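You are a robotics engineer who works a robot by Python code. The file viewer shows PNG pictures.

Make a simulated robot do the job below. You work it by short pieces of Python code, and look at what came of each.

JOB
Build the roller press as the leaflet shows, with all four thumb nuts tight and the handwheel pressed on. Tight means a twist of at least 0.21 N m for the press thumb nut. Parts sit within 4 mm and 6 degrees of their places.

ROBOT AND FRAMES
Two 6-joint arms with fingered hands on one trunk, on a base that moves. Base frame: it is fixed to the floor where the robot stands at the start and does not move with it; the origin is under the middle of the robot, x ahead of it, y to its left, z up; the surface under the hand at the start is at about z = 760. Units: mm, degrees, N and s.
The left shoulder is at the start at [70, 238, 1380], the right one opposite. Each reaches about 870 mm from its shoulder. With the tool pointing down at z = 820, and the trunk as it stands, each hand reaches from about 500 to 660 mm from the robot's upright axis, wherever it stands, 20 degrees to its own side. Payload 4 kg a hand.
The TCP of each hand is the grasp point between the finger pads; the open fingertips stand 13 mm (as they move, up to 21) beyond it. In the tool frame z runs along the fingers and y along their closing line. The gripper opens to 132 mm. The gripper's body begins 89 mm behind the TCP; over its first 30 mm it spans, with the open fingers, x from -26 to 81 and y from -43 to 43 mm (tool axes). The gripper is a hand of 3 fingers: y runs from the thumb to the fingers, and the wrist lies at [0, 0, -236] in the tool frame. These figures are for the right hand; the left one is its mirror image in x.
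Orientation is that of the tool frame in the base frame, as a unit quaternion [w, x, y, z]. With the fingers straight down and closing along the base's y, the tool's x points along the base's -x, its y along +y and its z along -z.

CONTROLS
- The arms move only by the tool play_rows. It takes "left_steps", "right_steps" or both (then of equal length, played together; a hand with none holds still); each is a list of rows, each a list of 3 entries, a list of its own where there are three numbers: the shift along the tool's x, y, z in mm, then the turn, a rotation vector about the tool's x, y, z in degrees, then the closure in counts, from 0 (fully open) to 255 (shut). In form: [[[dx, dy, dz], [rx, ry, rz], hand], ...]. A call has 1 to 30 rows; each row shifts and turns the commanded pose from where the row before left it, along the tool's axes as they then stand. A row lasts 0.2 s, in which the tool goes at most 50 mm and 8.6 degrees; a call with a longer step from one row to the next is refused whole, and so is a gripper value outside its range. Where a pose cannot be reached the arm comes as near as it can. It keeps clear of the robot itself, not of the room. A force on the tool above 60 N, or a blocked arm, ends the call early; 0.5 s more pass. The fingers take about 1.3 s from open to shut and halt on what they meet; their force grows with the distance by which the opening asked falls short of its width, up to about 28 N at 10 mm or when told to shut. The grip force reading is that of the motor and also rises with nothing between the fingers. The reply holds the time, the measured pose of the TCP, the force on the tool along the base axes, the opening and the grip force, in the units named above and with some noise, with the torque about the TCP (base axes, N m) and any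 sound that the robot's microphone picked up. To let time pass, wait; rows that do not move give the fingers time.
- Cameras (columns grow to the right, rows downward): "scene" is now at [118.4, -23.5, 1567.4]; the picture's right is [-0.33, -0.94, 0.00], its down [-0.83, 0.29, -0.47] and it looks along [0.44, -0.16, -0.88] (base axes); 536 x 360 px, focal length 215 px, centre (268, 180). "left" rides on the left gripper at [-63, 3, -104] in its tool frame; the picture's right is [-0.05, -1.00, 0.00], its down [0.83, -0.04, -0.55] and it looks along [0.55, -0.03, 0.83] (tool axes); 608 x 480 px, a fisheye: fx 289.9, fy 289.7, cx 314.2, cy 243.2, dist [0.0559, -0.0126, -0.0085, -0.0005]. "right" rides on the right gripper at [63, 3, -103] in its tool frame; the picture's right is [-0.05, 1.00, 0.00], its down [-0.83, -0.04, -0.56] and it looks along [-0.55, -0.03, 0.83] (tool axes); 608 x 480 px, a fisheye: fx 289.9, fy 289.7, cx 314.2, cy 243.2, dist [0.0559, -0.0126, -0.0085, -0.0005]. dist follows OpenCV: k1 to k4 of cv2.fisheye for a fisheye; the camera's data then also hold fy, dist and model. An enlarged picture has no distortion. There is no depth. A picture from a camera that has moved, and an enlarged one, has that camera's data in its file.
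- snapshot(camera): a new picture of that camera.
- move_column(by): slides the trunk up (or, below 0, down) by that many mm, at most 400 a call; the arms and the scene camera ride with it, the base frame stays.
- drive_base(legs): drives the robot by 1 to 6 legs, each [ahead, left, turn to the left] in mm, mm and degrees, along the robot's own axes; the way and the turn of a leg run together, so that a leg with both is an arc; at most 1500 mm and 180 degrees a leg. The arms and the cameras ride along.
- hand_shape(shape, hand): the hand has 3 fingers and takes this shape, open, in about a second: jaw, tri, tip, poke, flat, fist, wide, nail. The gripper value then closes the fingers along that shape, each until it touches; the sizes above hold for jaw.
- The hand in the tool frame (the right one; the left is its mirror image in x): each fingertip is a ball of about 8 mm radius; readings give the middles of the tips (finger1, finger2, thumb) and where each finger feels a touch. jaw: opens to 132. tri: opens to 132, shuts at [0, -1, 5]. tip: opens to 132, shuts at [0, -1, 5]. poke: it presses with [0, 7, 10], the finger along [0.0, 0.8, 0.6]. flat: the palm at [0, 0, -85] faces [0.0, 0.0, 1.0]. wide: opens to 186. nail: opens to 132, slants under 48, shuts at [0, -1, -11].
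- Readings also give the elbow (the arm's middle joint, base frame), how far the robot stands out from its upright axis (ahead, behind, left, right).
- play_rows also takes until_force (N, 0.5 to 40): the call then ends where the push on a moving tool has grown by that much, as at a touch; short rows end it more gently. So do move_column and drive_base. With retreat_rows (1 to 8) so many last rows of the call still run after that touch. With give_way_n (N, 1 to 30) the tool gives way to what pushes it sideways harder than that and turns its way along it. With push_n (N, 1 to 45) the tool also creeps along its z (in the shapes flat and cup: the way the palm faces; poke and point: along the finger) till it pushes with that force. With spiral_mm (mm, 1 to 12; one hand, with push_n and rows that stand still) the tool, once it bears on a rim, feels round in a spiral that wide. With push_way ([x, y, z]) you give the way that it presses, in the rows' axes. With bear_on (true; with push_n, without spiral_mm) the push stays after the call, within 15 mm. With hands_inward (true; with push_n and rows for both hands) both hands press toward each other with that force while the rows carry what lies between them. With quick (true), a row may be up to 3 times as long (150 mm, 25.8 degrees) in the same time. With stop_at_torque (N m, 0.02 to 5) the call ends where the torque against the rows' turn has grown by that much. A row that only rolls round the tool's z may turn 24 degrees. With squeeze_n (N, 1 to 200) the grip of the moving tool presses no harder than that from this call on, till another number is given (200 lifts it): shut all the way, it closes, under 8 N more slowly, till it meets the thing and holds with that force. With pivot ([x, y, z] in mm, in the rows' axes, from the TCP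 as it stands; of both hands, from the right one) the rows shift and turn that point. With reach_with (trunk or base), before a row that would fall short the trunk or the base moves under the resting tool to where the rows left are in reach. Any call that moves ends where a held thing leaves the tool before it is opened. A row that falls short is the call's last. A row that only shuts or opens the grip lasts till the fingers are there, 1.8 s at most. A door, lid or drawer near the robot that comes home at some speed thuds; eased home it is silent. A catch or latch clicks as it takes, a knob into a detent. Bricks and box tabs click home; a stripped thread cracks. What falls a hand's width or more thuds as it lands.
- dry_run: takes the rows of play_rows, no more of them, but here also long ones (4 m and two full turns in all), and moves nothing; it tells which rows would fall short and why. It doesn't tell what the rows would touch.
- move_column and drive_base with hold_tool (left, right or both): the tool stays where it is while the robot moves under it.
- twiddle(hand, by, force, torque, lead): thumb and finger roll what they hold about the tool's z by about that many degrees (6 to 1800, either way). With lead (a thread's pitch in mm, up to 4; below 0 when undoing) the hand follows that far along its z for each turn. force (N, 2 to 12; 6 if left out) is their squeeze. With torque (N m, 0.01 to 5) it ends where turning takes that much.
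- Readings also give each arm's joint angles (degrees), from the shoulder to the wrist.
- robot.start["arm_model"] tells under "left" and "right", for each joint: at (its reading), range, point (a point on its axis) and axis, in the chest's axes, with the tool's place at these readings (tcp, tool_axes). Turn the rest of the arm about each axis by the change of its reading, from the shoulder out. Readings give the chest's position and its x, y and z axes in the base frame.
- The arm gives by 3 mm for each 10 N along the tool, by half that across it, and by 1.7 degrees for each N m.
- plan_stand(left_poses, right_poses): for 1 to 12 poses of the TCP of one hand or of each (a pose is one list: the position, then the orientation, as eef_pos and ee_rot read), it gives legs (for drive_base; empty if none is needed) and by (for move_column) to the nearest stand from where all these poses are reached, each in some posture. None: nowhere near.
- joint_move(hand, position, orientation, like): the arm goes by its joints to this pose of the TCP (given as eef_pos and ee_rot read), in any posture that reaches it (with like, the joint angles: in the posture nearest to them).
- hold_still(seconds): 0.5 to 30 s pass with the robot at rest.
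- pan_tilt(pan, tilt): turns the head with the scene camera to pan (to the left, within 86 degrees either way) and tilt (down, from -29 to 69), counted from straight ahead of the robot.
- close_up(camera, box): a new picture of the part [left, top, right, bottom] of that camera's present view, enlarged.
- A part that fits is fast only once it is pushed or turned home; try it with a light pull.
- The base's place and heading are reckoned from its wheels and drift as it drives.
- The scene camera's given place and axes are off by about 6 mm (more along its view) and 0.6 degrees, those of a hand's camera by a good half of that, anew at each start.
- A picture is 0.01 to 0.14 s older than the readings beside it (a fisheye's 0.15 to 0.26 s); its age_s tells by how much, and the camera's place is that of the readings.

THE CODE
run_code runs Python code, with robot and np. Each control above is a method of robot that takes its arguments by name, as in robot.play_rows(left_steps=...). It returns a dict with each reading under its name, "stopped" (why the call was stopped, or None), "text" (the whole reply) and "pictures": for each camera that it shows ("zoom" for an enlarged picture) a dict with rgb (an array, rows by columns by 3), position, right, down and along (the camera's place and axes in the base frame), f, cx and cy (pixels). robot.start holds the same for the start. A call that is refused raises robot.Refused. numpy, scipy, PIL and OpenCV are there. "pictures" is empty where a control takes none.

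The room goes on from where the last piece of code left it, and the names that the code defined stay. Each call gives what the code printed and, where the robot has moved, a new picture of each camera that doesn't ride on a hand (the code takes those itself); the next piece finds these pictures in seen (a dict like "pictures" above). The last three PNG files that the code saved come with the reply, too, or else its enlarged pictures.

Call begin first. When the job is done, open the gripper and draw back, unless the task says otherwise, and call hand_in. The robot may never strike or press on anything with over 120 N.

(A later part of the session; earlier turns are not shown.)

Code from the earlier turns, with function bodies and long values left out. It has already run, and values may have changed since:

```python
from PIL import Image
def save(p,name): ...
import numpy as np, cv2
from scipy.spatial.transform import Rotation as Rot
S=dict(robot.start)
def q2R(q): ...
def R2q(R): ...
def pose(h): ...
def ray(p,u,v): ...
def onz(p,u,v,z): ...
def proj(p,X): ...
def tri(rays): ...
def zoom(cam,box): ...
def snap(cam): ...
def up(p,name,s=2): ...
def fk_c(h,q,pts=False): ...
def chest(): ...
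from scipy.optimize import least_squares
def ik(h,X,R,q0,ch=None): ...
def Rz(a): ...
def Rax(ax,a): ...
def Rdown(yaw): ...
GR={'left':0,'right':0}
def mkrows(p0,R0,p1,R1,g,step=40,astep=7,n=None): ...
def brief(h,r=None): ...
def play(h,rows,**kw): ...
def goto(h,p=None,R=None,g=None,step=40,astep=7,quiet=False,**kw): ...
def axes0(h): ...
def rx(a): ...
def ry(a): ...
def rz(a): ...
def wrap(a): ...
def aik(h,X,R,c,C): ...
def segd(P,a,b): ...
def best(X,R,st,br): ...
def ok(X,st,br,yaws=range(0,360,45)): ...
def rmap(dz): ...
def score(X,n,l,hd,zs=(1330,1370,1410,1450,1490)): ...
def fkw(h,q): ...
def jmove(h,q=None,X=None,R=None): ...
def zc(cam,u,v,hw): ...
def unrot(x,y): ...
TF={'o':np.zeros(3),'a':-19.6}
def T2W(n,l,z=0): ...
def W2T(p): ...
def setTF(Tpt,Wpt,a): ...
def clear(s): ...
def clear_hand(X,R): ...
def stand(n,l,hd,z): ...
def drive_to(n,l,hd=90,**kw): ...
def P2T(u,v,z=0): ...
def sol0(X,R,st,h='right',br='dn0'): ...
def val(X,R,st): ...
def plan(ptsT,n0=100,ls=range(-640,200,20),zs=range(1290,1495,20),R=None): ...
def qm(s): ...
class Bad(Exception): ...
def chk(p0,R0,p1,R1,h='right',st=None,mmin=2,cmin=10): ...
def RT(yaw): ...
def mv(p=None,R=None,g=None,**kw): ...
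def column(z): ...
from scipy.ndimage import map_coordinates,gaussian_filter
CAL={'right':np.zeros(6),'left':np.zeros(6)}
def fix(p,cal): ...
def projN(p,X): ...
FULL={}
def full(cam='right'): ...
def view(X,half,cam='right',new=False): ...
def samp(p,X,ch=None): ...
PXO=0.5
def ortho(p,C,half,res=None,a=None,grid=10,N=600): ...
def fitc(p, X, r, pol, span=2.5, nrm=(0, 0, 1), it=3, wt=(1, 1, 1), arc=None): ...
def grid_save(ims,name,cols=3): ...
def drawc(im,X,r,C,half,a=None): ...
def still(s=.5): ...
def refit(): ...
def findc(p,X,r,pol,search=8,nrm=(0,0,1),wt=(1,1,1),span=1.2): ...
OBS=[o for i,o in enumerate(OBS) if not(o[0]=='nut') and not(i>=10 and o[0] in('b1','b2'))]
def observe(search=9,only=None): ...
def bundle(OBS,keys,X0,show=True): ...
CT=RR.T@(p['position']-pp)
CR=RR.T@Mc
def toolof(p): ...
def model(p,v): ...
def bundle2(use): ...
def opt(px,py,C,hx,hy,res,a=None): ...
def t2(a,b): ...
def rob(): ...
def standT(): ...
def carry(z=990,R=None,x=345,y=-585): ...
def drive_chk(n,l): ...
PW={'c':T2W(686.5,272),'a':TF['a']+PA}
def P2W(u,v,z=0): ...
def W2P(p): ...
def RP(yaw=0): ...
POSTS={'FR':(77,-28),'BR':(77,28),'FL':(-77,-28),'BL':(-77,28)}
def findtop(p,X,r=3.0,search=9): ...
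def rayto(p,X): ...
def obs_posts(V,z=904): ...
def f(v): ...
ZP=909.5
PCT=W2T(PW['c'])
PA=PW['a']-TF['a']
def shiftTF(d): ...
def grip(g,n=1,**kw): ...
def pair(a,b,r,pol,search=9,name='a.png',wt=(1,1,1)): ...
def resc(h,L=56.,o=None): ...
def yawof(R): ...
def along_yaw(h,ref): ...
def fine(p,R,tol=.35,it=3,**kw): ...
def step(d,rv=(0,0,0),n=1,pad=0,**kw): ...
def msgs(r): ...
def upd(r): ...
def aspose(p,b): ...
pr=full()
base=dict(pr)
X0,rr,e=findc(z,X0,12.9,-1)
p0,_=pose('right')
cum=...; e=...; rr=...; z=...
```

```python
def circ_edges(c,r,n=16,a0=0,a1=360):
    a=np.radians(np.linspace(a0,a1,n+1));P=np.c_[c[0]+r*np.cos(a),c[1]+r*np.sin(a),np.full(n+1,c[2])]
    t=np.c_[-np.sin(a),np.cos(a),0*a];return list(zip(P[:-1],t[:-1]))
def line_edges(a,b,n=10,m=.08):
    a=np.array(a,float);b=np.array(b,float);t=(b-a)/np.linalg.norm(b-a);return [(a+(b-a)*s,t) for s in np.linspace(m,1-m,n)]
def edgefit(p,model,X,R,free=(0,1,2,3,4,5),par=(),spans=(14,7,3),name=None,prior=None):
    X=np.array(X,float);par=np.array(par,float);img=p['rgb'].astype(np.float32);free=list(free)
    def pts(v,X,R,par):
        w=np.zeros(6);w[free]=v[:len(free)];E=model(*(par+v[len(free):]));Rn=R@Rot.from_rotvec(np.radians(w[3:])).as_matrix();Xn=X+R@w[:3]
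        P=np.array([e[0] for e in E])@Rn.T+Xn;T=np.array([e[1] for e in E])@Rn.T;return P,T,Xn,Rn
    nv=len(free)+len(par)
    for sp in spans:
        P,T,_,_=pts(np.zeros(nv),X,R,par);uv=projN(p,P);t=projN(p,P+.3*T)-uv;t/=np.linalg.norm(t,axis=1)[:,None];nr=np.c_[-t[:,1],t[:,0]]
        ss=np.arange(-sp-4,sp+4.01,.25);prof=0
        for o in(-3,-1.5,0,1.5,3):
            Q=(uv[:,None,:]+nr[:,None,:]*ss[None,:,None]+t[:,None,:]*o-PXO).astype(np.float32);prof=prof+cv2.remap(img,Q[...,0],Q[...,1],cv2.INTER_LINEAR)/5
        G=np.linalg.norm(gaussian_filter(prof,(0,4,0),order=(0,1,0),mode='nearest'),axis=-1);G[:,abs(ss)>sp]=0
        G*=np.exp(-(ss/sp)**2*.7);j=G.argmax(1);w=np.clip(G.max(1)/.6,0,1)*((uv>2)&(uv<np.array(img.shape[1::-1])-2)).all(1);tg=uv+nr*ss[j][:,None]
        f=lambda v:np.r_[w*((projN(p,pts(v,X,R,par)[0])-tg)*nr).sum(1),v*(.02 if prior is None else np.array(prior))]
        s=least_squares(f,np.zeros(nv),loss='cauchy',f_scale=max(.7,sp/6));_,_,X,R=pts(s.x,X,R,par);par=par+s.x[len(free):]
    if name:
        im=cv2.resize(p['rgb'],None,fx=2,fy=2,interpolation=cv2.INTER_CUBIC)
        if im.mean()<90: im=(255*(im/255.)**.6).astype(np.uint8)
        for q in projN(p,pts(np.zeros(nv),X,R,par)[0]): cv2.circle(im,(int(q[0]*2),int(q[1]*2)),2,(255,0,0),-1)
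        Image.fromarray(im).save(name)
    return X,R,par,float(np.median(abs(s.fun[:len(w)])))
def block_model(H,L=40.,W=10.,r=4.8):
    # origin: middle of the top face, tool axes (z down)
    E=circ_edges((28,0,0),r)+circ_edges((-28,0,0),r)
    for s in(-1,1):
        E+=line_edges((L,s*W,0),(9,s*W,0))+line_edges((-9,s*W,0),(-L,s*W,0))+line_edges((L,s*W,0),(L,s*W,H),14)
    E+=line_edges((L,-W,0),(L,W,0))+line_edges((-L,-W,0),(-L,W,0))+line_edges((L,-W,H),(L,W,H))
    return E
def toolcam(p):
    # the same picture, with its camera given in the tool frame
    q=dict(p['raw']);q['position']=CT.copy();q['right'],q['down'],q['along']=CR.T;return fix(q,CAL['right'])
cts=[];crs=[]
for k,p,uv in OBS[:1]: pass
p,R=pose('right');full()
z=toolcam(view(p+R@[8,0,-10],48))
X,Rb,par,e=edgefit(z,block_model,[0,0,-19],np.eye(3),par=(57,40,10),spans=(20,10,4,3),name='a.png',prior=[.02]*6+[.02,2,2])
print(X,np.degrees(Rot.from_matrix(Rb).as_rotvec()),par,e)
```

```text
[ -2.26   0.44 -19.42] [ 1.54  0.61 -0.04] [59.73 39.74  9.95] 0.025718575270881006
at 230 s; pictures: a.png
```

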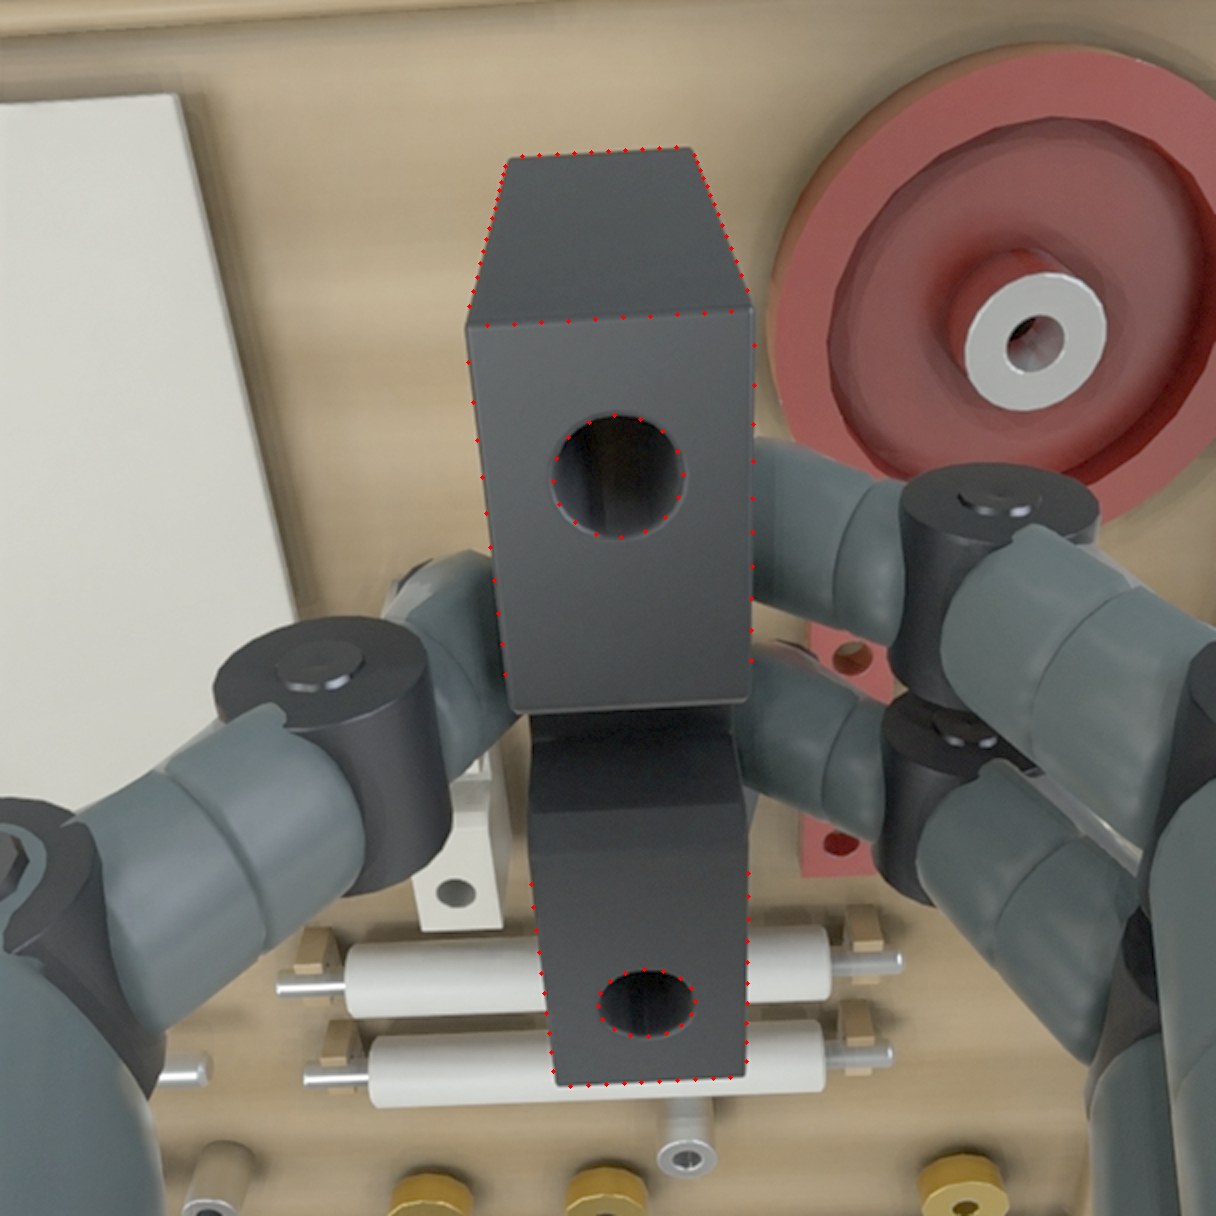

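```python
HELD=dict(X=X,R=Rb,H=59.)
def toolpose(p):
    t,R=toolof(p['raw']);U,_,V=np.linalg.svd(R);return t,U@V
def rel(dp=(0,0,0),dR=np.eye(3),g=None,step=25,astep=6,pad=0,n=None,**kw):
    # a step given in the tool frame
    p0,R0=pose('right');chk(p0,R0,p0+R0@np.array(dp,float),R0@dR)
    g=GR['right'] if g is None else g
    return play('right',mkrows(np.zeros(3),np.eye(3),dp,dR,g,step,astep,n)+[[[0,0,0],[0,0,0],int(g)]]*pad,**kw)
def locate(keys=('FL','FR'),search=9,name='b.png',setTFtoo=True):
    pf=full();o=pf['position'];P=[];Q=[];ims=[]
    for k in keys:
        X=P2W(*POSTS[k],ZP);p=view(X,12+search);c,rr,sc=findtop(p,X,2.93,search);ims.append(drawc(ortho(p,X,15,N=300,grid=0),c,rr,X,15))
        if sc<.25 or abs(rr-2.93)>.25: print('  doubtful',k,round(rr,2),round(sc,2))
        P.append(c[0]+1j*c[1]);Q.append(POSTS[k][1]-1j*POSTS[k][0])
    grid_save(ims,name,4)
    P=np.array(P);Q=np.array(Q);m=np.vdot(Q-Q.mean(),P-P.mean())/np.vdot(Q-Q.mean(),Q-Q.mean());k=1/abs(m)
    c=P.mean()-m*Q.mean();c=o+(np.array([c.real,c.imag,ZP])-o)*k;a=np.degrees(np.angle(m))
    print('  press moved by',W2P(c)[:2],'yaw %.2f'%(a-PW['a']),'post top z %.1f'%c[2])
    PW['c']=np.r_[c[:2],0];PW['a']=a;PW['z']=c[2]
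    if setTFtoo: setTF(PCT,PW['c'],a-PA)
    return pf
def held_err(pf,target,Rt,ref):
    # tool-frame step that puts the held part's point ref (part frame) on target with the orientation Rt
    t,R=toolpose(pf);Rn=Rt@HELD['R'].T;tn=np.array(target)-Rn@(HELD['X']+HELD['R']@np.array(ref,float))
    dp=R.T@(tn-t);dR=R.T@Rn;print('  step',dp,'turn',np.degrees(Rot.from_matrix(dR).as_rotvec()));return dp,dR
column(1460);carry(985,RP(0))
drive_chk(95,-60)
column(1420)
mv(P2W(-45,0,970),RP(0));still()
pf=locate();up(pf,'a.png')
```

```text
right t 233.4 pos [ 641.  -166.1  986.6] yaw -33.5 z [0.001, 0.002, -1.0] F [-0.1, 0.0, -2.4] T [0.02, 0.01, 0.01] w 16.3 gf 20.2 stop None
stand [ 91.93 -57.15] 89.8 t 235.7 None
right t 237.6 pos [755.6  82.3 967.7] yaw -33.7 z [-0.003, 0.003, -1.0] F [-0.1, 0.4, -1.1] T [-0.04, -0.01, 0.01] w 16.3 gf 20.5 stop None
  press moved by [0.02 1.62] yaw -0.04 post top z 907.7
at 238 s; pictures: scene, b.png, a.png
```

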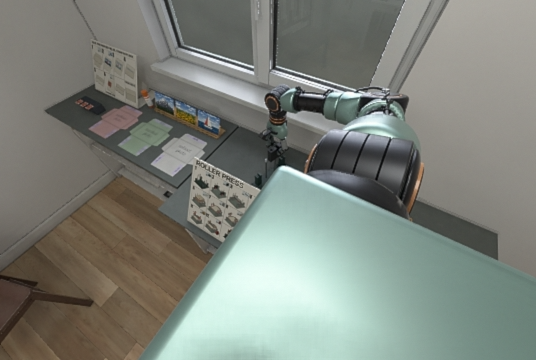

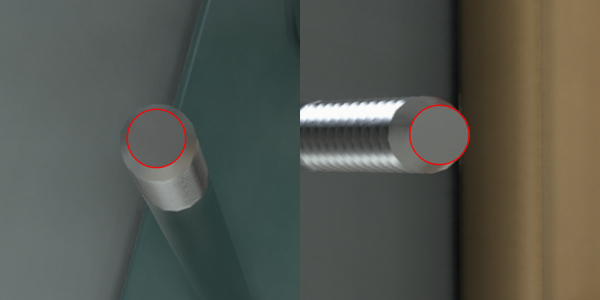

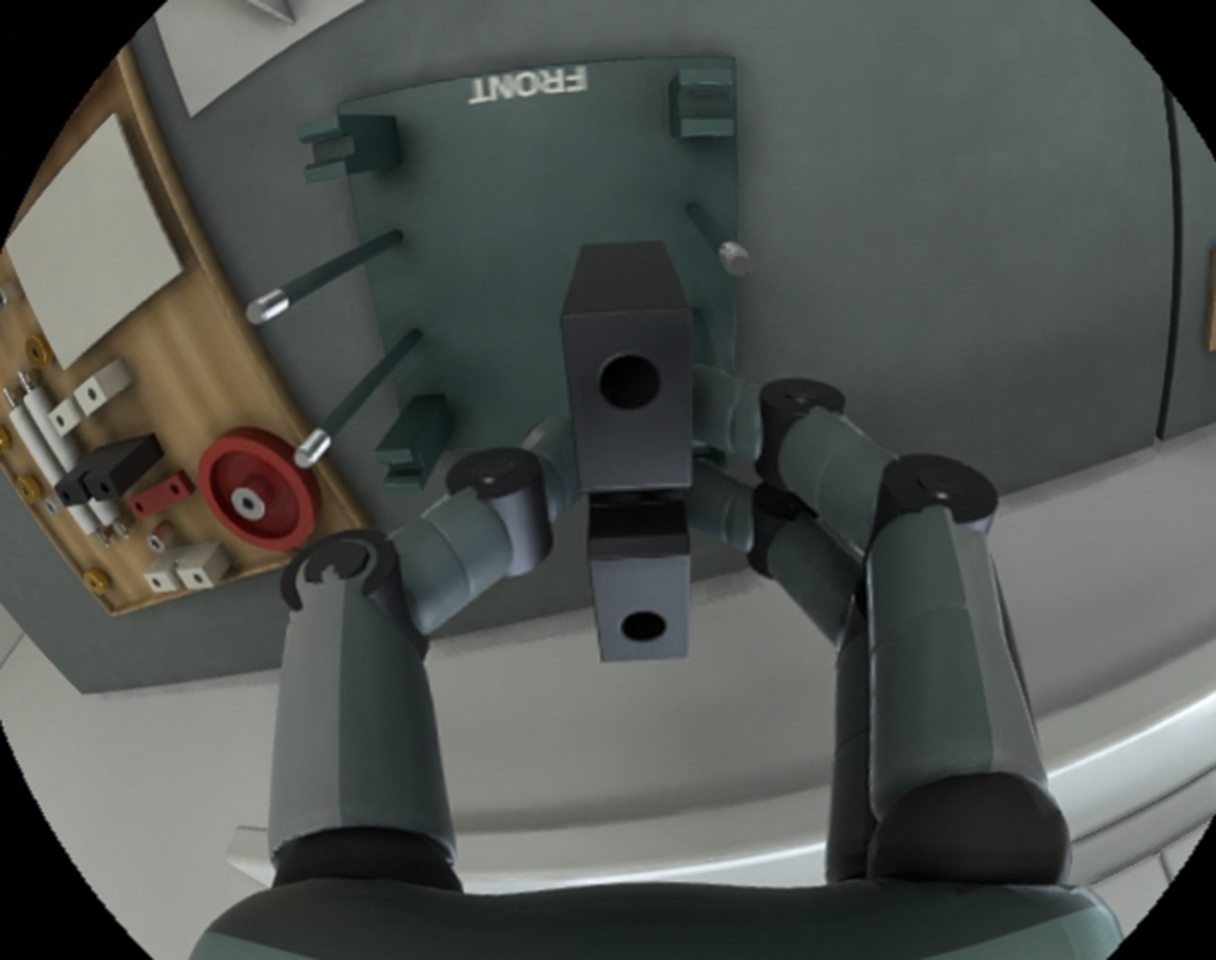

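```python
def refit_held(model,half=48,at=(8,0,-10),name='c.png',spans=(10,4,3)):
    pf=FULL['right'];t,R=toolpose(pf);z=toolcam(view(t+R@np.array(at,float),half))
    X,Rb,par,e=edgefit(z,model,HELD['X'],HELD['R'],spans=spans,name=name);HELD['X'],HELD['R']=X,Rb
    print('  held',X,np.degrees(Rot.from_matrix(Rb).as_rotvec()),round(e,2))
mk=lambda:block_model(59.5,39.75,9.95)
refit_held(mk,name=None)
dp,dR=held_err(pf,P2W(-77+24,0,PW['z']+6),RP(0),(0,0,59.5));rel(dp,dR);still()
pf=locate();refit_held(mk,name=None)
dp,dR=held_err(pf,P2W(-77,0,PW['z']+3),RP(0),(0,0,59.5));rel(dp,dR,step=10);still()
PW0=dict(PW);pf=locate(('FR','BR'),setTFtoo=False);dp,dR=held_err(pf,P2W(-77,0,PW['z']+3),RP(0),(0,0,59.5));PW.update(PW0)
up(pf,'a.png');brief('right')
```

```text
held [ -2.2    0.4  -19.48] [ 1.32  0.5  -0.16] 0.28
  step [ 1.24  7.43 13.66] turn [-1.33 -0.66 -0.06]
  press moved by [ 0.95 -0.45] yaw 0.06 post top z 910.2
  held [ -2.19   0.45 -19.48] [ 1.42  0.44 -0.06] 0.26
  step [-0.46 24.09  3.45] turn [-0.46  0.44  0.32]
  press moved by [-0.11  0.11] yaw 0.24 post top z 909.5
  step [ 1.93 -0.53 -0.33] turn [ 0.3  -0.11 -0.53]
right t 240.9 pos [772.7 107.9 951.4] yaw -33.8 z [0.02, 0.025, -0.999] F [0.3, -0.3, -0.7] T [0.02, 0.04, -0.01] w 16.3 gf 20.0 stop None
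at 241 s; pictures: scene, b.png, a.png
```

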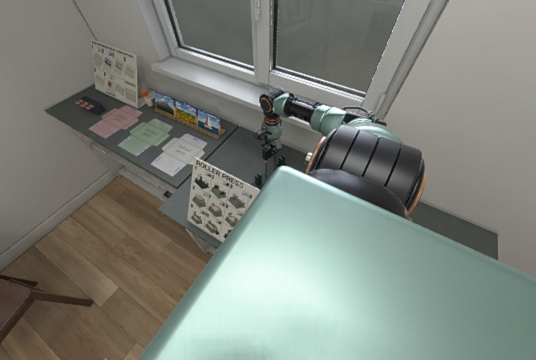

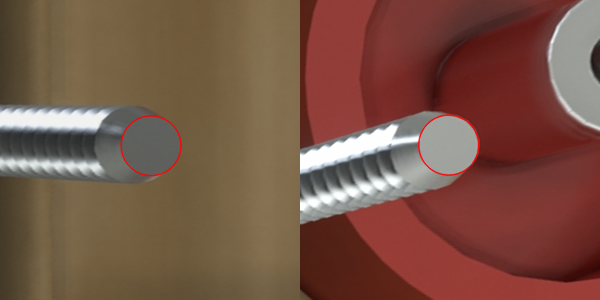

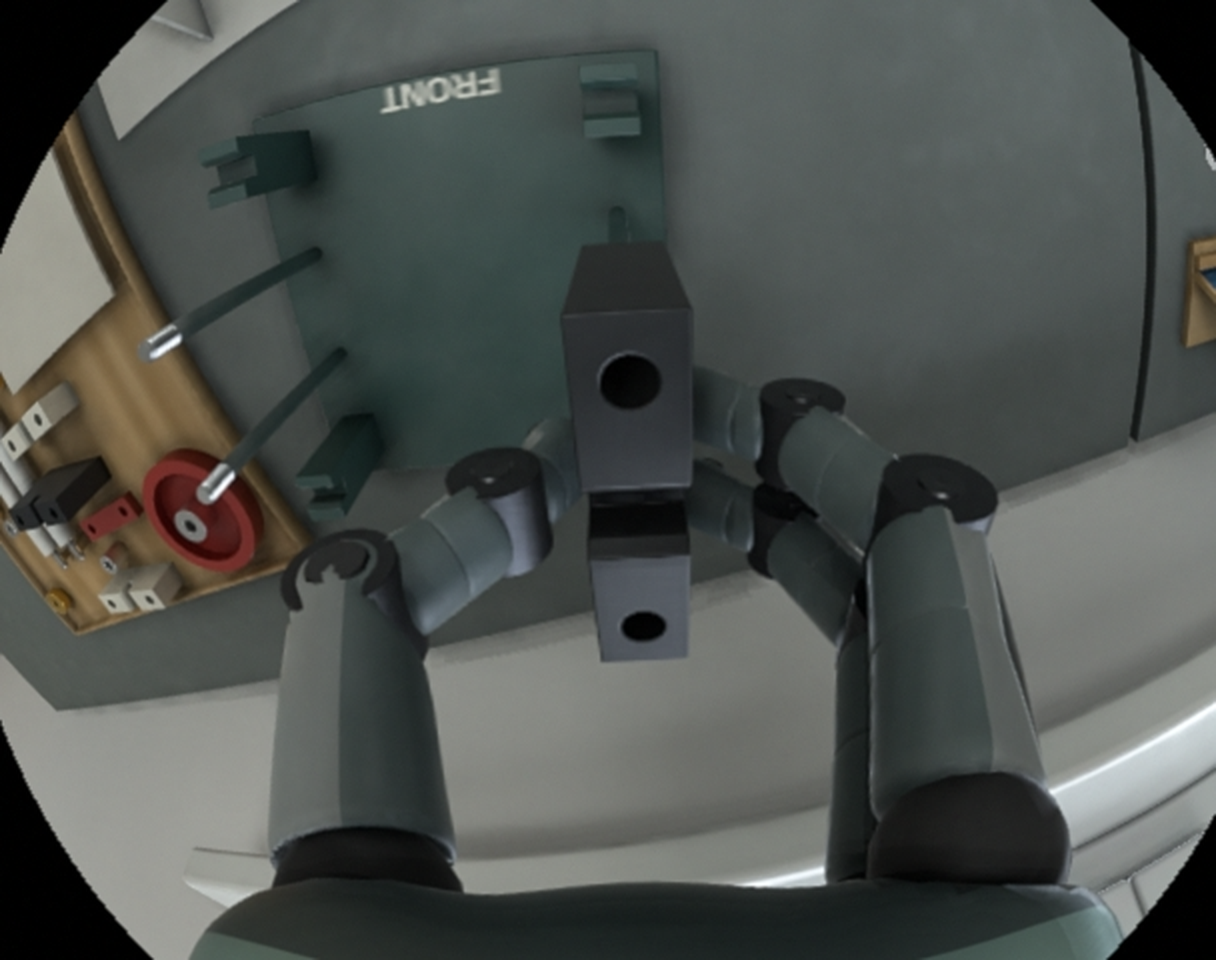

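```python
rel((0.8,-0.1,0))
def down(d,f=3,step=3,**kw):
    ax=HELD['R'][:,2];r=rel(ax*d,step=step,until_force=f,**kw);brief('right');return r
down(15,3)
still();print(S['right_mean force'])
```

```text
! stopped in row 4 (right hand): the force on the tool changed by as much as was asked; the commanded pose now lies on the row's line, as far along as the tool got
right t 243.0 pos [770.  110.  946.2] yaw -33.8 z [0.02, 0.023, -1.0] F [0.0, 0.8, -0.4] T [0.01, -0.02, 0.01] w 16.3 gf 20.2 stop stopped in row 4 (right hand): the force on the tool changed by as much as was asked; the commanded pose now lies on the row's line, as far along as the tool got
[-0.09, 0.09, -0.93]
at 244 s; pictures: scene
```

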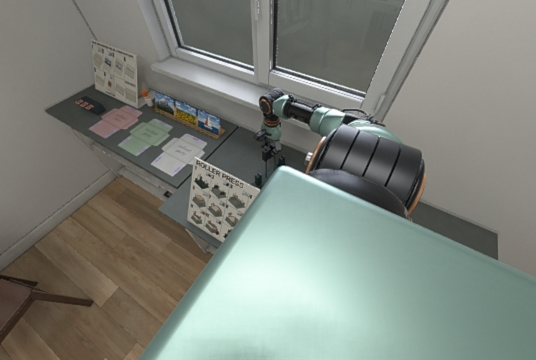

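```python
def probe(d,n,fmax=6):
    for i in range(n):
        rel(HELD['R'][:,2]*d,pad=3);F=np.array(S['right_mean force']);p,R=pose('right')
        print('z %.1f'%p[2],'F tool',R.T@F,'T tool',R.T@np.array(S['right_ft_torque']))
        if F[2]>fmax: break
probe(1,6)
full();refit_held(mk)
```

```text
z 944.8 F tool [-0.57 -0.39  0.68] T tool [-0.02  0.02  0.  ]
z 944.1 F tool [-0.05 -0.06  1.07] T tool [-0.01 -0.04  0.01]
z 943.1 F tool [-0.38 -0.03  0.93] T tool [ 0.06 -0.04 -0.02]
z 941.5 F tool [-0.33 -0.06  1.1 ] T tool [-0.02 -0.02 -0.01]
z 939.3 F tool [-0.18  0.11  0.9 ] T tool [-0.02  0.01 -0.01]
z 938.1 F tool [ 0.14 -0.01  0.75] T tool [ 0.02 -0.02  0.02]
  held [ -2.11   0.36 -19.49] [1.31 0.21 0.03] 0.26
at 249 s; pictures: scene, c.png
```

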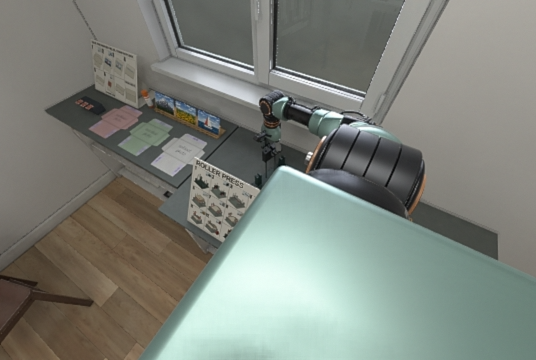

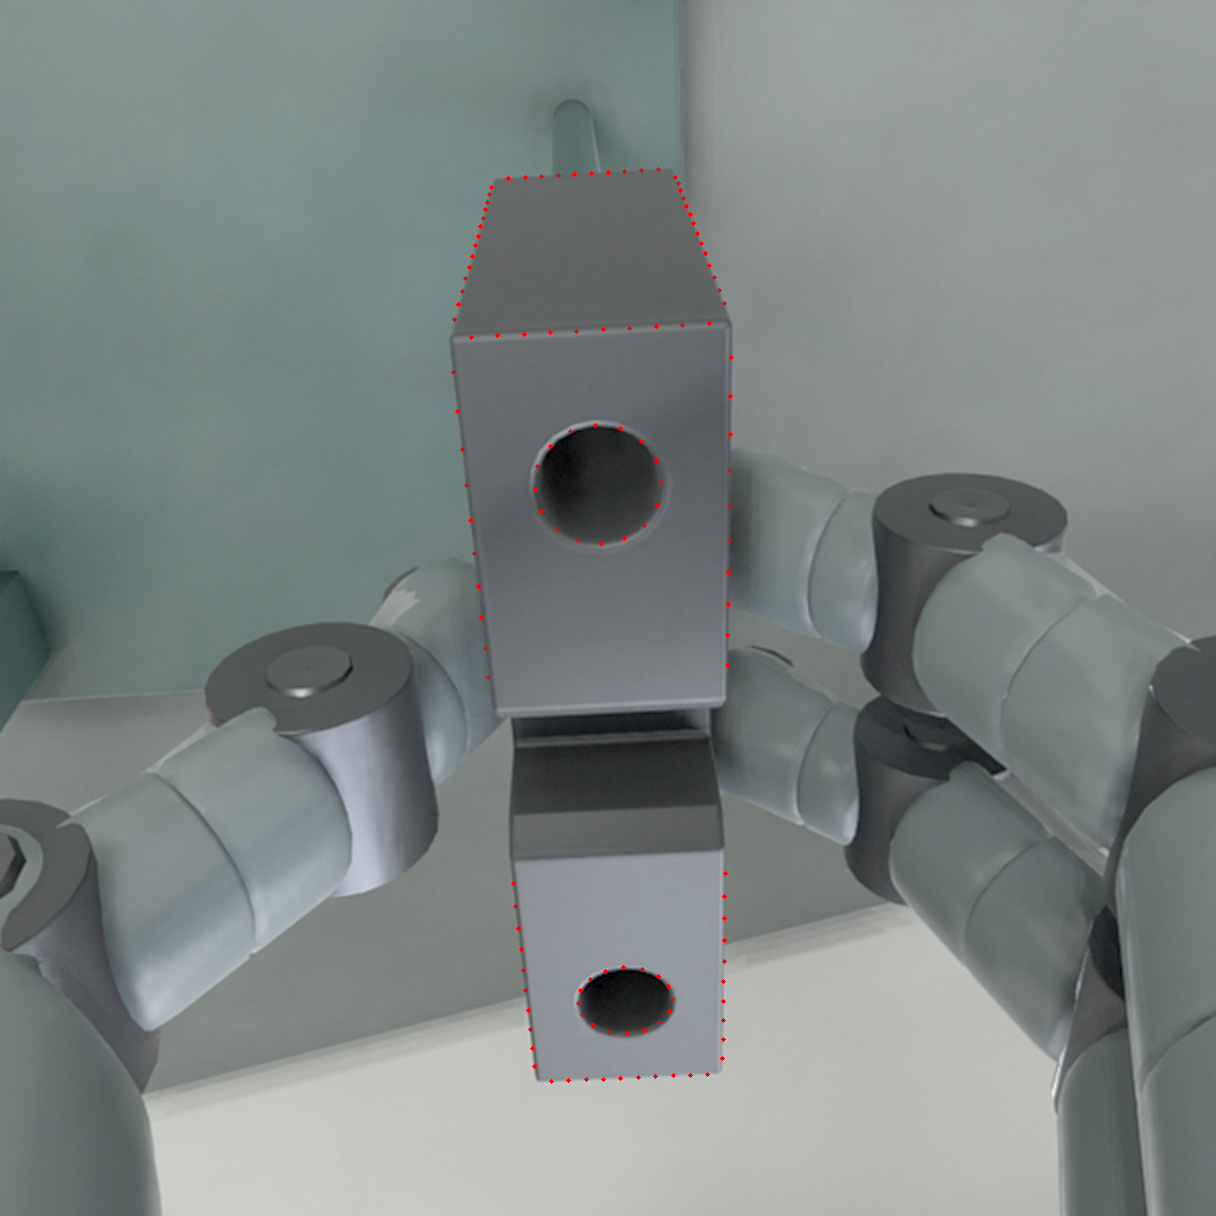

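```python
down(50,7,step=5);down(54,7,step=5)
pr=full();up(pr,'a.png');print(S['right_joint angles'])
```

```text
right t 251.7 pos [772.2 109.3 889.9] yaw -33.8 z [0.02, 0.025, -0.999] F [0.2, -1.9, -0.7] T [0.0, 0.0, -0.04] w 16.3 gf 20.0 stop None
right t 254.8 pos [770.8 110.1 835.3] yaw -33.7 z [0.02, 0.025, -0.999] F [-0.1, -0.6, -1.5] T [-0.01, 0.01, -0.01] w 16.3 gf 20.1 stop None
[10.4, 43.1, 0.0, 50.0, 45.4, -69.2, -12.2]
at 255 s; pictures: scene, a.png
```

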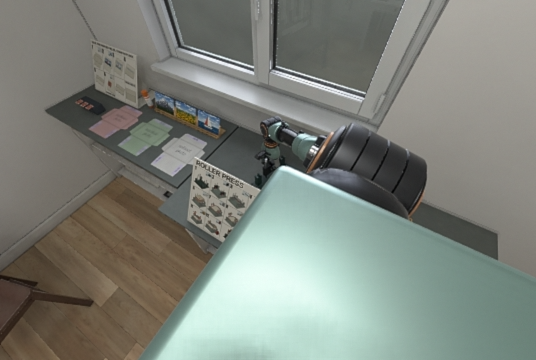

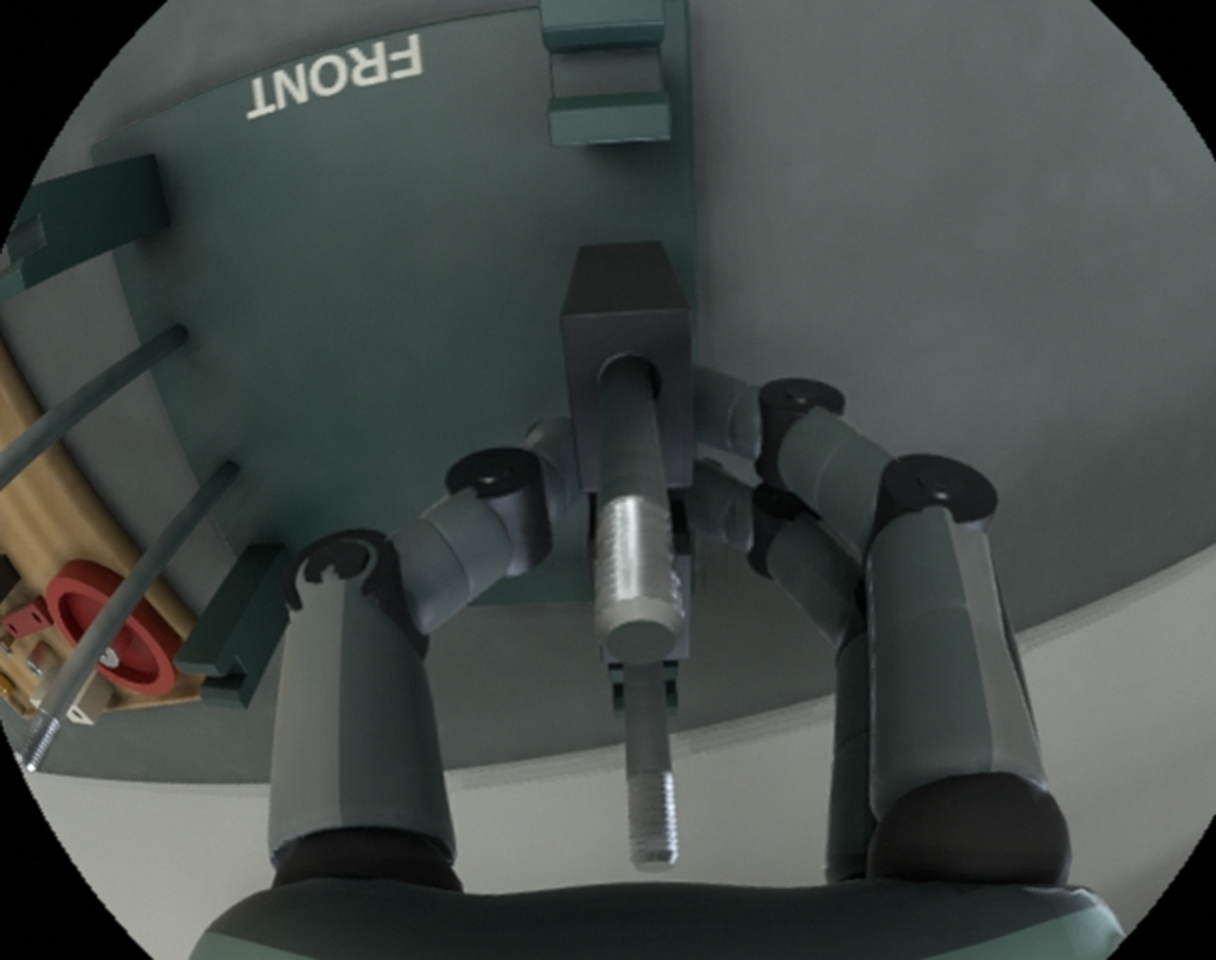

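```python
down(6,5,step=2)
grip(255,n=5,squeeze_n=1);brief('right')
grip(180,n=2,squeeze_n=20);still()
pr=full();up(pr,'a.png')
rel(-HELD['R'][:,2]*125);brief('right')
```

```text
right t 256.1 pos [771.8 109.  830.1] yaw -33.7 z [0.023, 0.027, -0.999] F [-0.5, 0.0, -1.0] T [-0.02, -0.03, 0.01] w 16.3 gf 19.8 stop None
grip 255 w 17.2 gf 1.4 tips [[12.0, 15.8, 5.3], [-12.4, 16.2, 5.0], [-0.3, -19.2, 4.6]]
right t 257.5 pos [771.9 109.4 830.1] yaw -33.7 z [0.023, 0.027, -0.999] F [0.5, -0.8, -1.4] T [0.03, -0.03, -0.02] w 17.2 gf 1.4 stop None
grip 180 w 37.4 gf 0.1 tips [[12.3, 26.5, 5.3], [-11.4, 27.2, 4.8], [-0.7, -28.6, 4.9]]
right t 261.0 pos [771.2 110.2 955. ] yaw -33.7 z [0.023, 0.027, -0.999] F [-0.7, 0.1, 0.1] T [0.0, 0.01, 0.02] w 37.4 gf 0.2 stop None
at 261 s; pictures: scene, a.png
```

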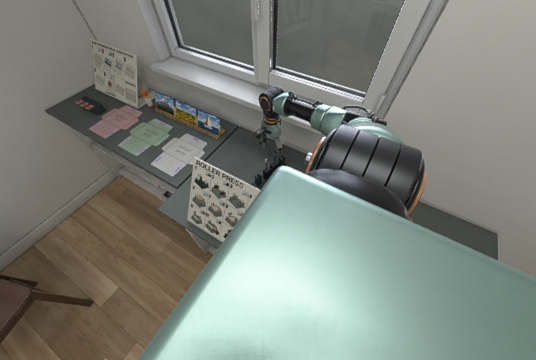

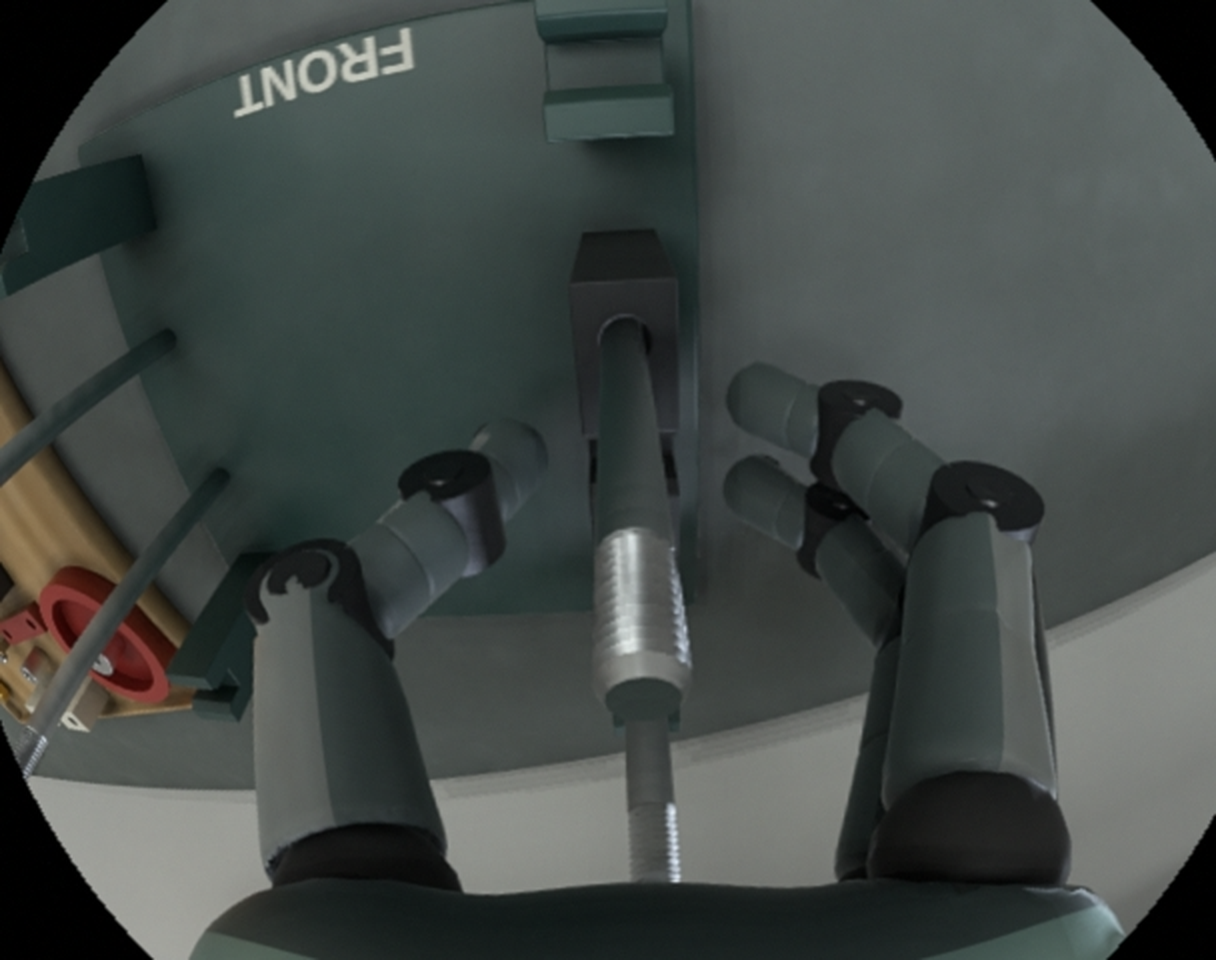

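```python
def goT(n0,l0,zc=None,R=None,z=985):
    # carry pose, then drive
    p,Rr=pose('right');cz=S['chest position'][2]
    if p[2]<z-5:
        column(min(1490,cz+z-p[2]))
    if S['chest position'][2]<1450: column(1455)
    carry(max(z,min(pose('right')[0][2],1010)),R);drive_chk(n0,l0)
    if zc: column(zc)
def pick_block(a,b,ztop,zg,yaw,g=180,sq=20):
    a=T2W(*a,ztop);b=T2W(*b,ztop);c=(a+b)/2
    R=Rdown(along_yaw([a,b],TF['a']+yaw))
    mv(np.r_[c[:2],ztop+60],R,g=g);still()
    h=resc(pair(a,b,4.8,1,name='b.png'));c2=(h[0]+h[1])/2;print('  centre',W2T(c2))
    if abs(c2[2]-ztop)>5: raise Bad('height')
    shiftTF(c2-c)
    t,Rt=toolpose(FULL['right']);Rn=Rdown(along_yaw(h,TF['a']+yaw))
    rel(Rt.T@(np.r_[c2[:2],ztop+25]-t),Rt.T@Rn)
    rel((0,0,ztop+25-zg-(c2[2]-ztop)),step=5,until_force=5);brief('right')
    if S['stopped']: raise Bad('touch')
    grip(255,squeeze_n=sq);still();print(S.get('right_touch'))
    rel((0,0,-20),step=7);rel((0,0,-50));still();brief('right')
goT(90,-420,1420,RT(-60))
pick_block((686.2,-66),(675.4,-121),824,805,-100,g=185)
HELD=dict(X=np.array([-1,0,-19.]),R=np.eye(3));full();refit_held(mk,spans=(24,12,5,3))
```

```text
right t 264.1 pos [725.1  65.3 984.4] yaw -78.3 z [-0.006, -0.001, -1.0] F [-0.2, -0.1, -0.7] T [0.03, -0.01, 0.0] w 37.4 gf 0.0 stop None
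stand [  88.13 -413.14] 90.2 t 266.9 None
right t 269.6 pos [ 607.9 -295.   882.6] yaw -119.7 z [-0.001, 0.002, -1.0] F [-0.1, -0.3, 0.1] T [-0.01, 0.01, -0.03] w 34.9 gf 0.1 stop None
  hole [682.89 -66.61 824.  ] 4.78 0.041
  hole [ 671.97 -121.28  824.  ] 4.72 0.04
  spacing 55.75
  centre [677.35 -94.22 823.27]
right t 273.1 pos [ 605.8 -295.9  804.4] yaw -119.4 z [0.0, 0.0, -1.0] F [-0.2, 0.4, -0.7] T [0.02, 0.01, 0.03] w 34.9 gf 0.1 stop None
grip 255 w 15.1 gf 20.1 tips [[12.3, 16.0, 3.9], [-13.3, 15.6, 5.0], [0.1, -15.9, 3.7]]
[[11.2, 9.8, 4.6], [-11.7, 10.6, 5.3], [0.2, -9.6, 4.1]]
right t 277.4 pos [ 605.5 -296.4  873.9] yaw -119.3 z [0.0, 0.0, -1.0] F [-0.2, -0.6, -0.8] T [0.01, -0.02, 0.0] w 15.0 gf 20.4 stop None
  held [ -0.49   1.61 -20.82] [ 1.55  0.26 -0.04] 0.05
at 277 s; pictures: scene, b.png, c.png
```

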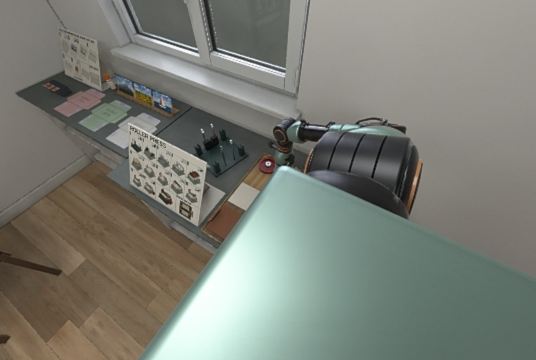

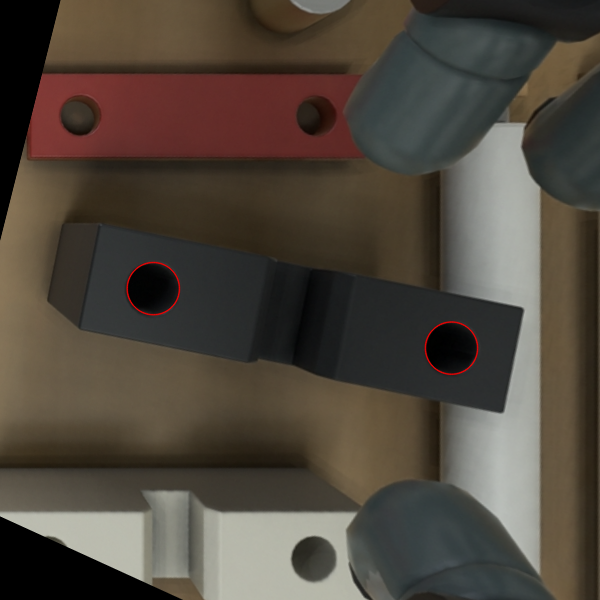

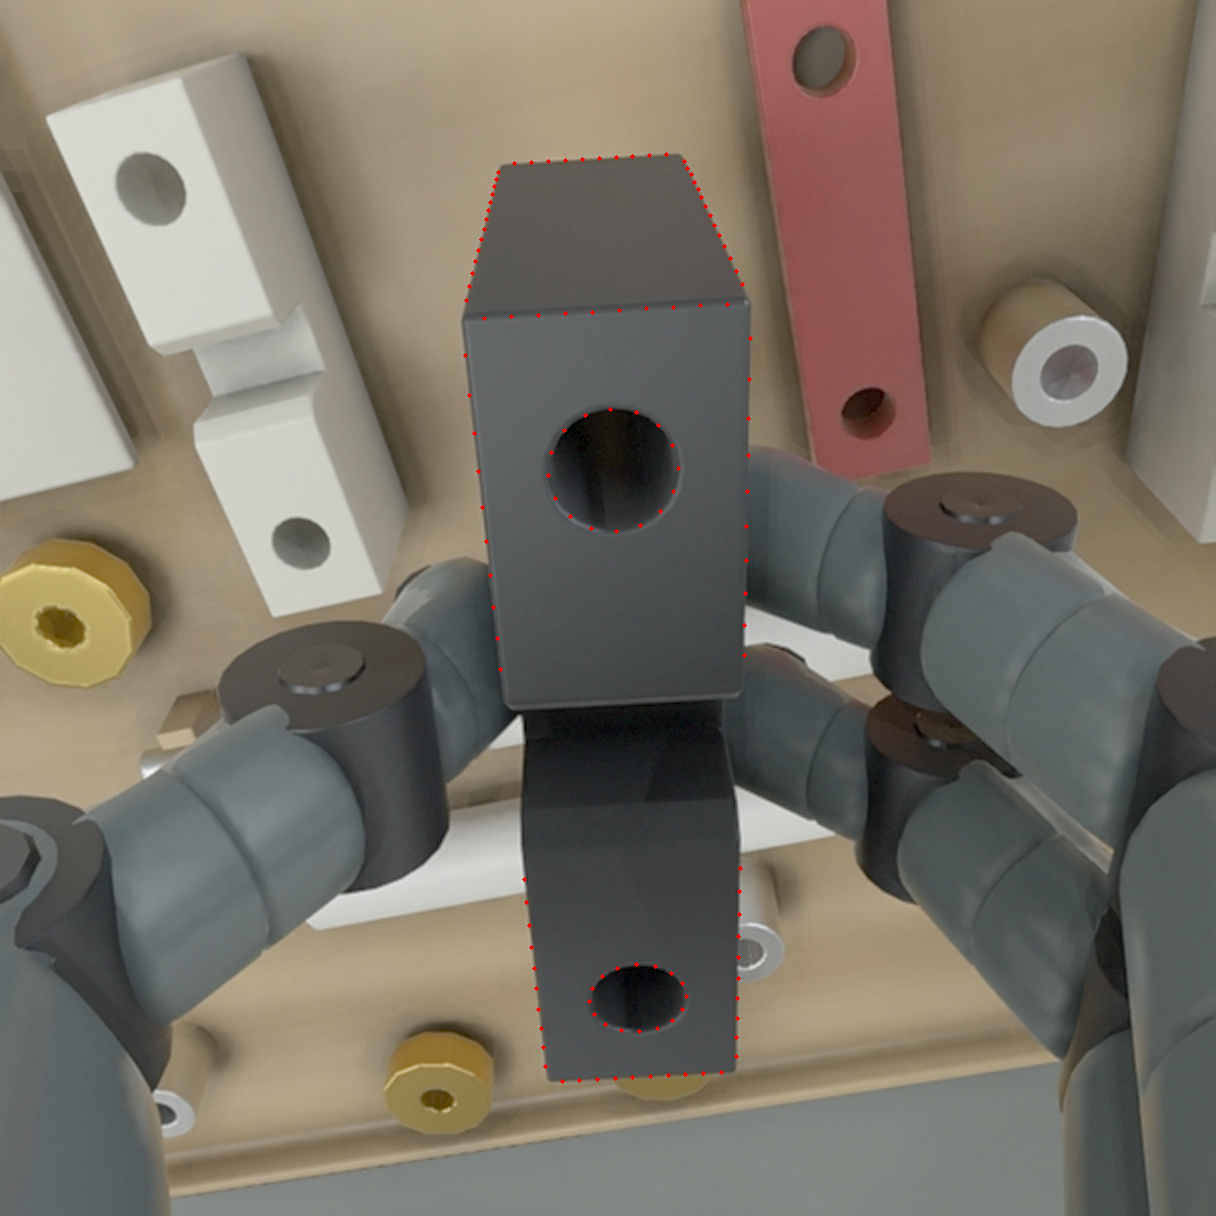

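```python
def align_pair(side,model,H,off=24,gap=3):
    u=77*side
    mv(P2W(u-side*32,0,ZP+12+H+HELD['X'][2]),RP(0));still()
    pf=locate();refit_held(model,name=None)
    dp,dR=held_err(pf,P2W(u-side*off,0,PW['z']+6),RP(0),(0,0,H));rel(dp,dR);still()
    pf=locate(search=4);refit_held(model,name='c.png')
    dp,dR=held_err(pf,P2W(u,0,PW['z']+gap),RP(0),(0,0,H))
    rel(dp,dR,step=10);still()
goT(92,-200,1425,RP(0))
align_pair(1,mk,59.5)
probe(1.5,8)
```

```text
right t 281.8 pos [ 610.5 -267.5  984.8] yaw -33.5 z [-0.001, 0.002, -1.0] F [0.3, -0.5, -1.3] T [0.02, 0.02, -0.01] w 15.0 gf 20.1 stop None
stand [  96.82 -201.95] 90.0 t 284.0 None
right t 287.2 pos [701.6   7.1 958.7] yaw -33.6 z [-0.002, 0.001, -1.0] F [0.1, -0.6, -1.5] T [-0.04, 0.02, -0.03] w 15.0 gf 20.3 stop None
  press moved by [-2.41  3.77] yaw -0.15 post top z 908.8
  held [ -0.63   3.09 -21.78] [ 3.36  0.21 -2.41] 0.25
  step [-2.63 -8.5   8.62] turn [-3.58 -0.33  2.37]
  press moved by [0.62 0.7 ] yaw 0.04 post top z 908.6
  held [ -1.47   3.25 -21.77] [ 4.82  1.03 -2.42] 0.26
  step [ -1.03 -23.46   1.54] turn [-1.57 -0.63  0.32]
z 949.3 F tool [-0.6   6.37 -1.39] T tool [-0.28  0.04  0.19]
z 949.2 F tool [ 0.64  6.4  -4.61] T tool [-0.21  0.02  0.17]
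z 947.0 F tool [ 1.05  6.17 -6.15] T tool [-0.21 -0.01  0.2 ]
at 293 s; pictures: scene, b.png, c.png
```

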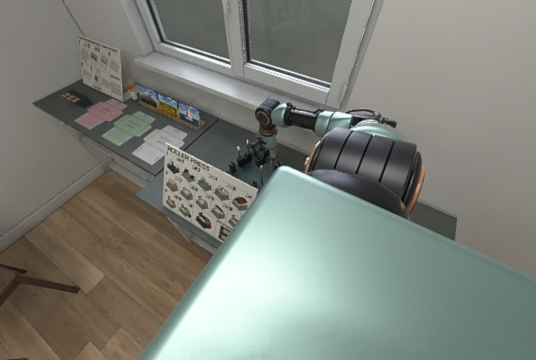

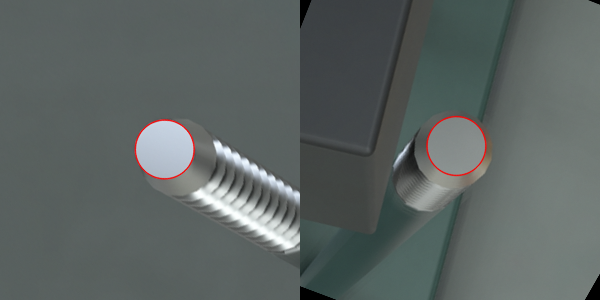

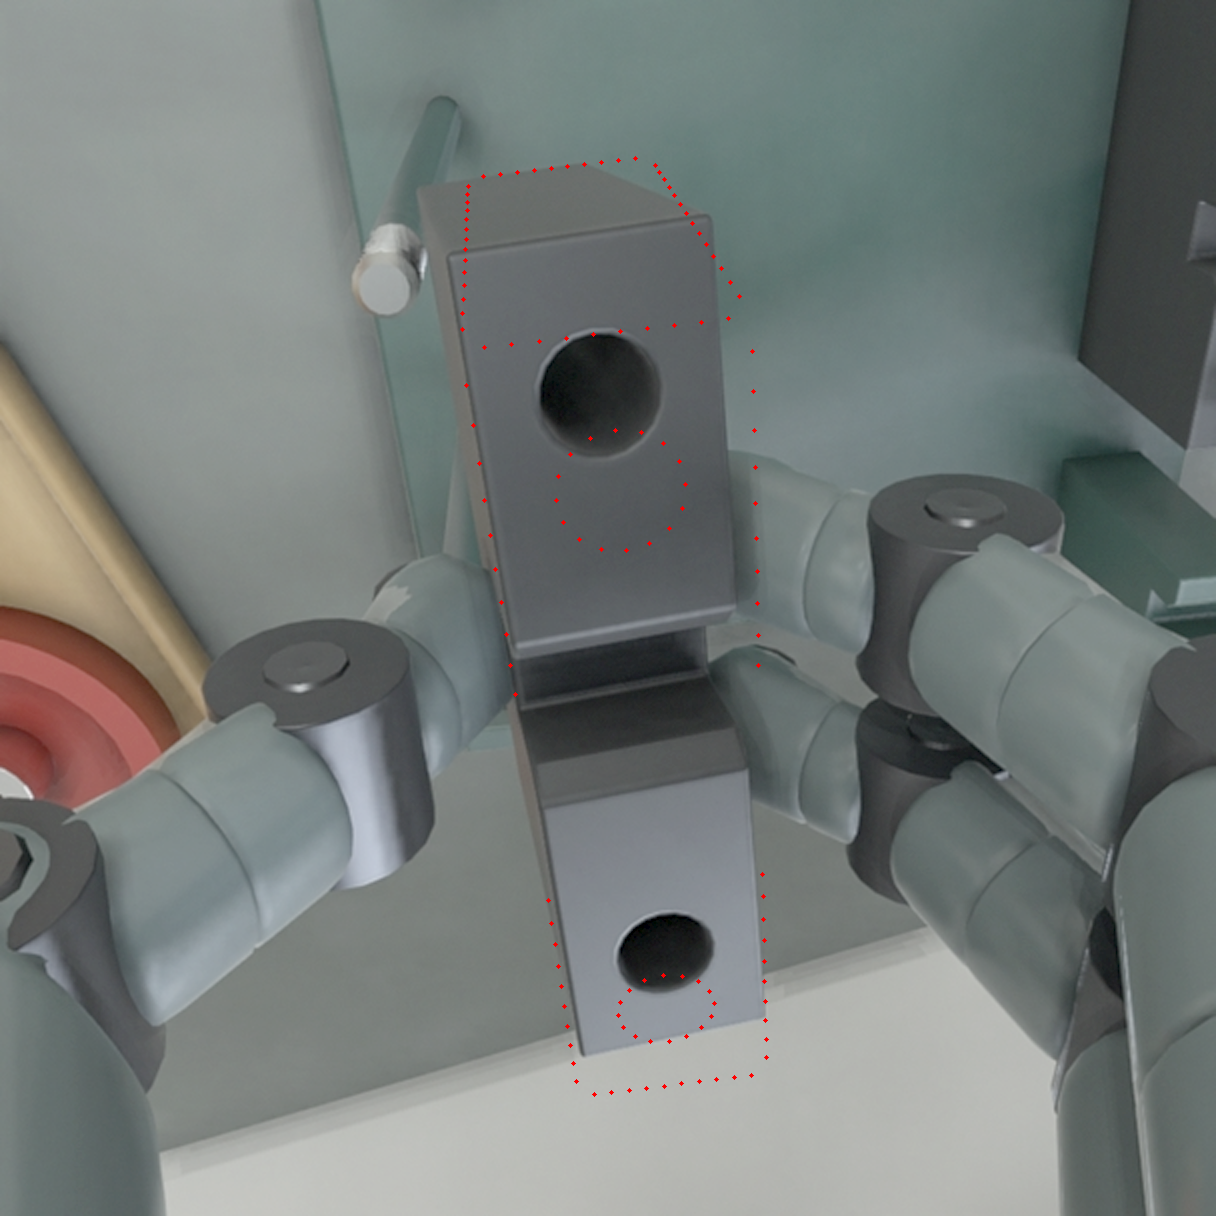

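```python
rel((0,6,-6),step=3);rel((0,4,-20),step=7);still();brief('right');print(S.get('right_touch'),S['right_fingertips'],S['right_mean force'])
pr=full();up(pr,'a.png')
t,R=toolpose(pr);z=toolcam(view(t+R@np.array([8,0,-10.]),48));up(z,'b.png')
```

```text
right t 296.4 pos [690.6 -13.1 970.9] yaw -36.3 z [0.062, 0.066, -0.996] F [0.6, -0.1, -0.9] T [0.0, 0.0, -0.01] w 14.8 gf 20.0 stop None
[[12.7, 11.0, 5.2], [-11.5, 10.2, 4.8], [0.6, -8.7, 4.2]] [[12.4, 15.9, 4.6], [-12.0, 16.6, 6.3], [-0.3, -15.9, 4.4]] [-0.08, -0.02, -1.3]
at 296 s; pictures: scene, a.png, b.png
```

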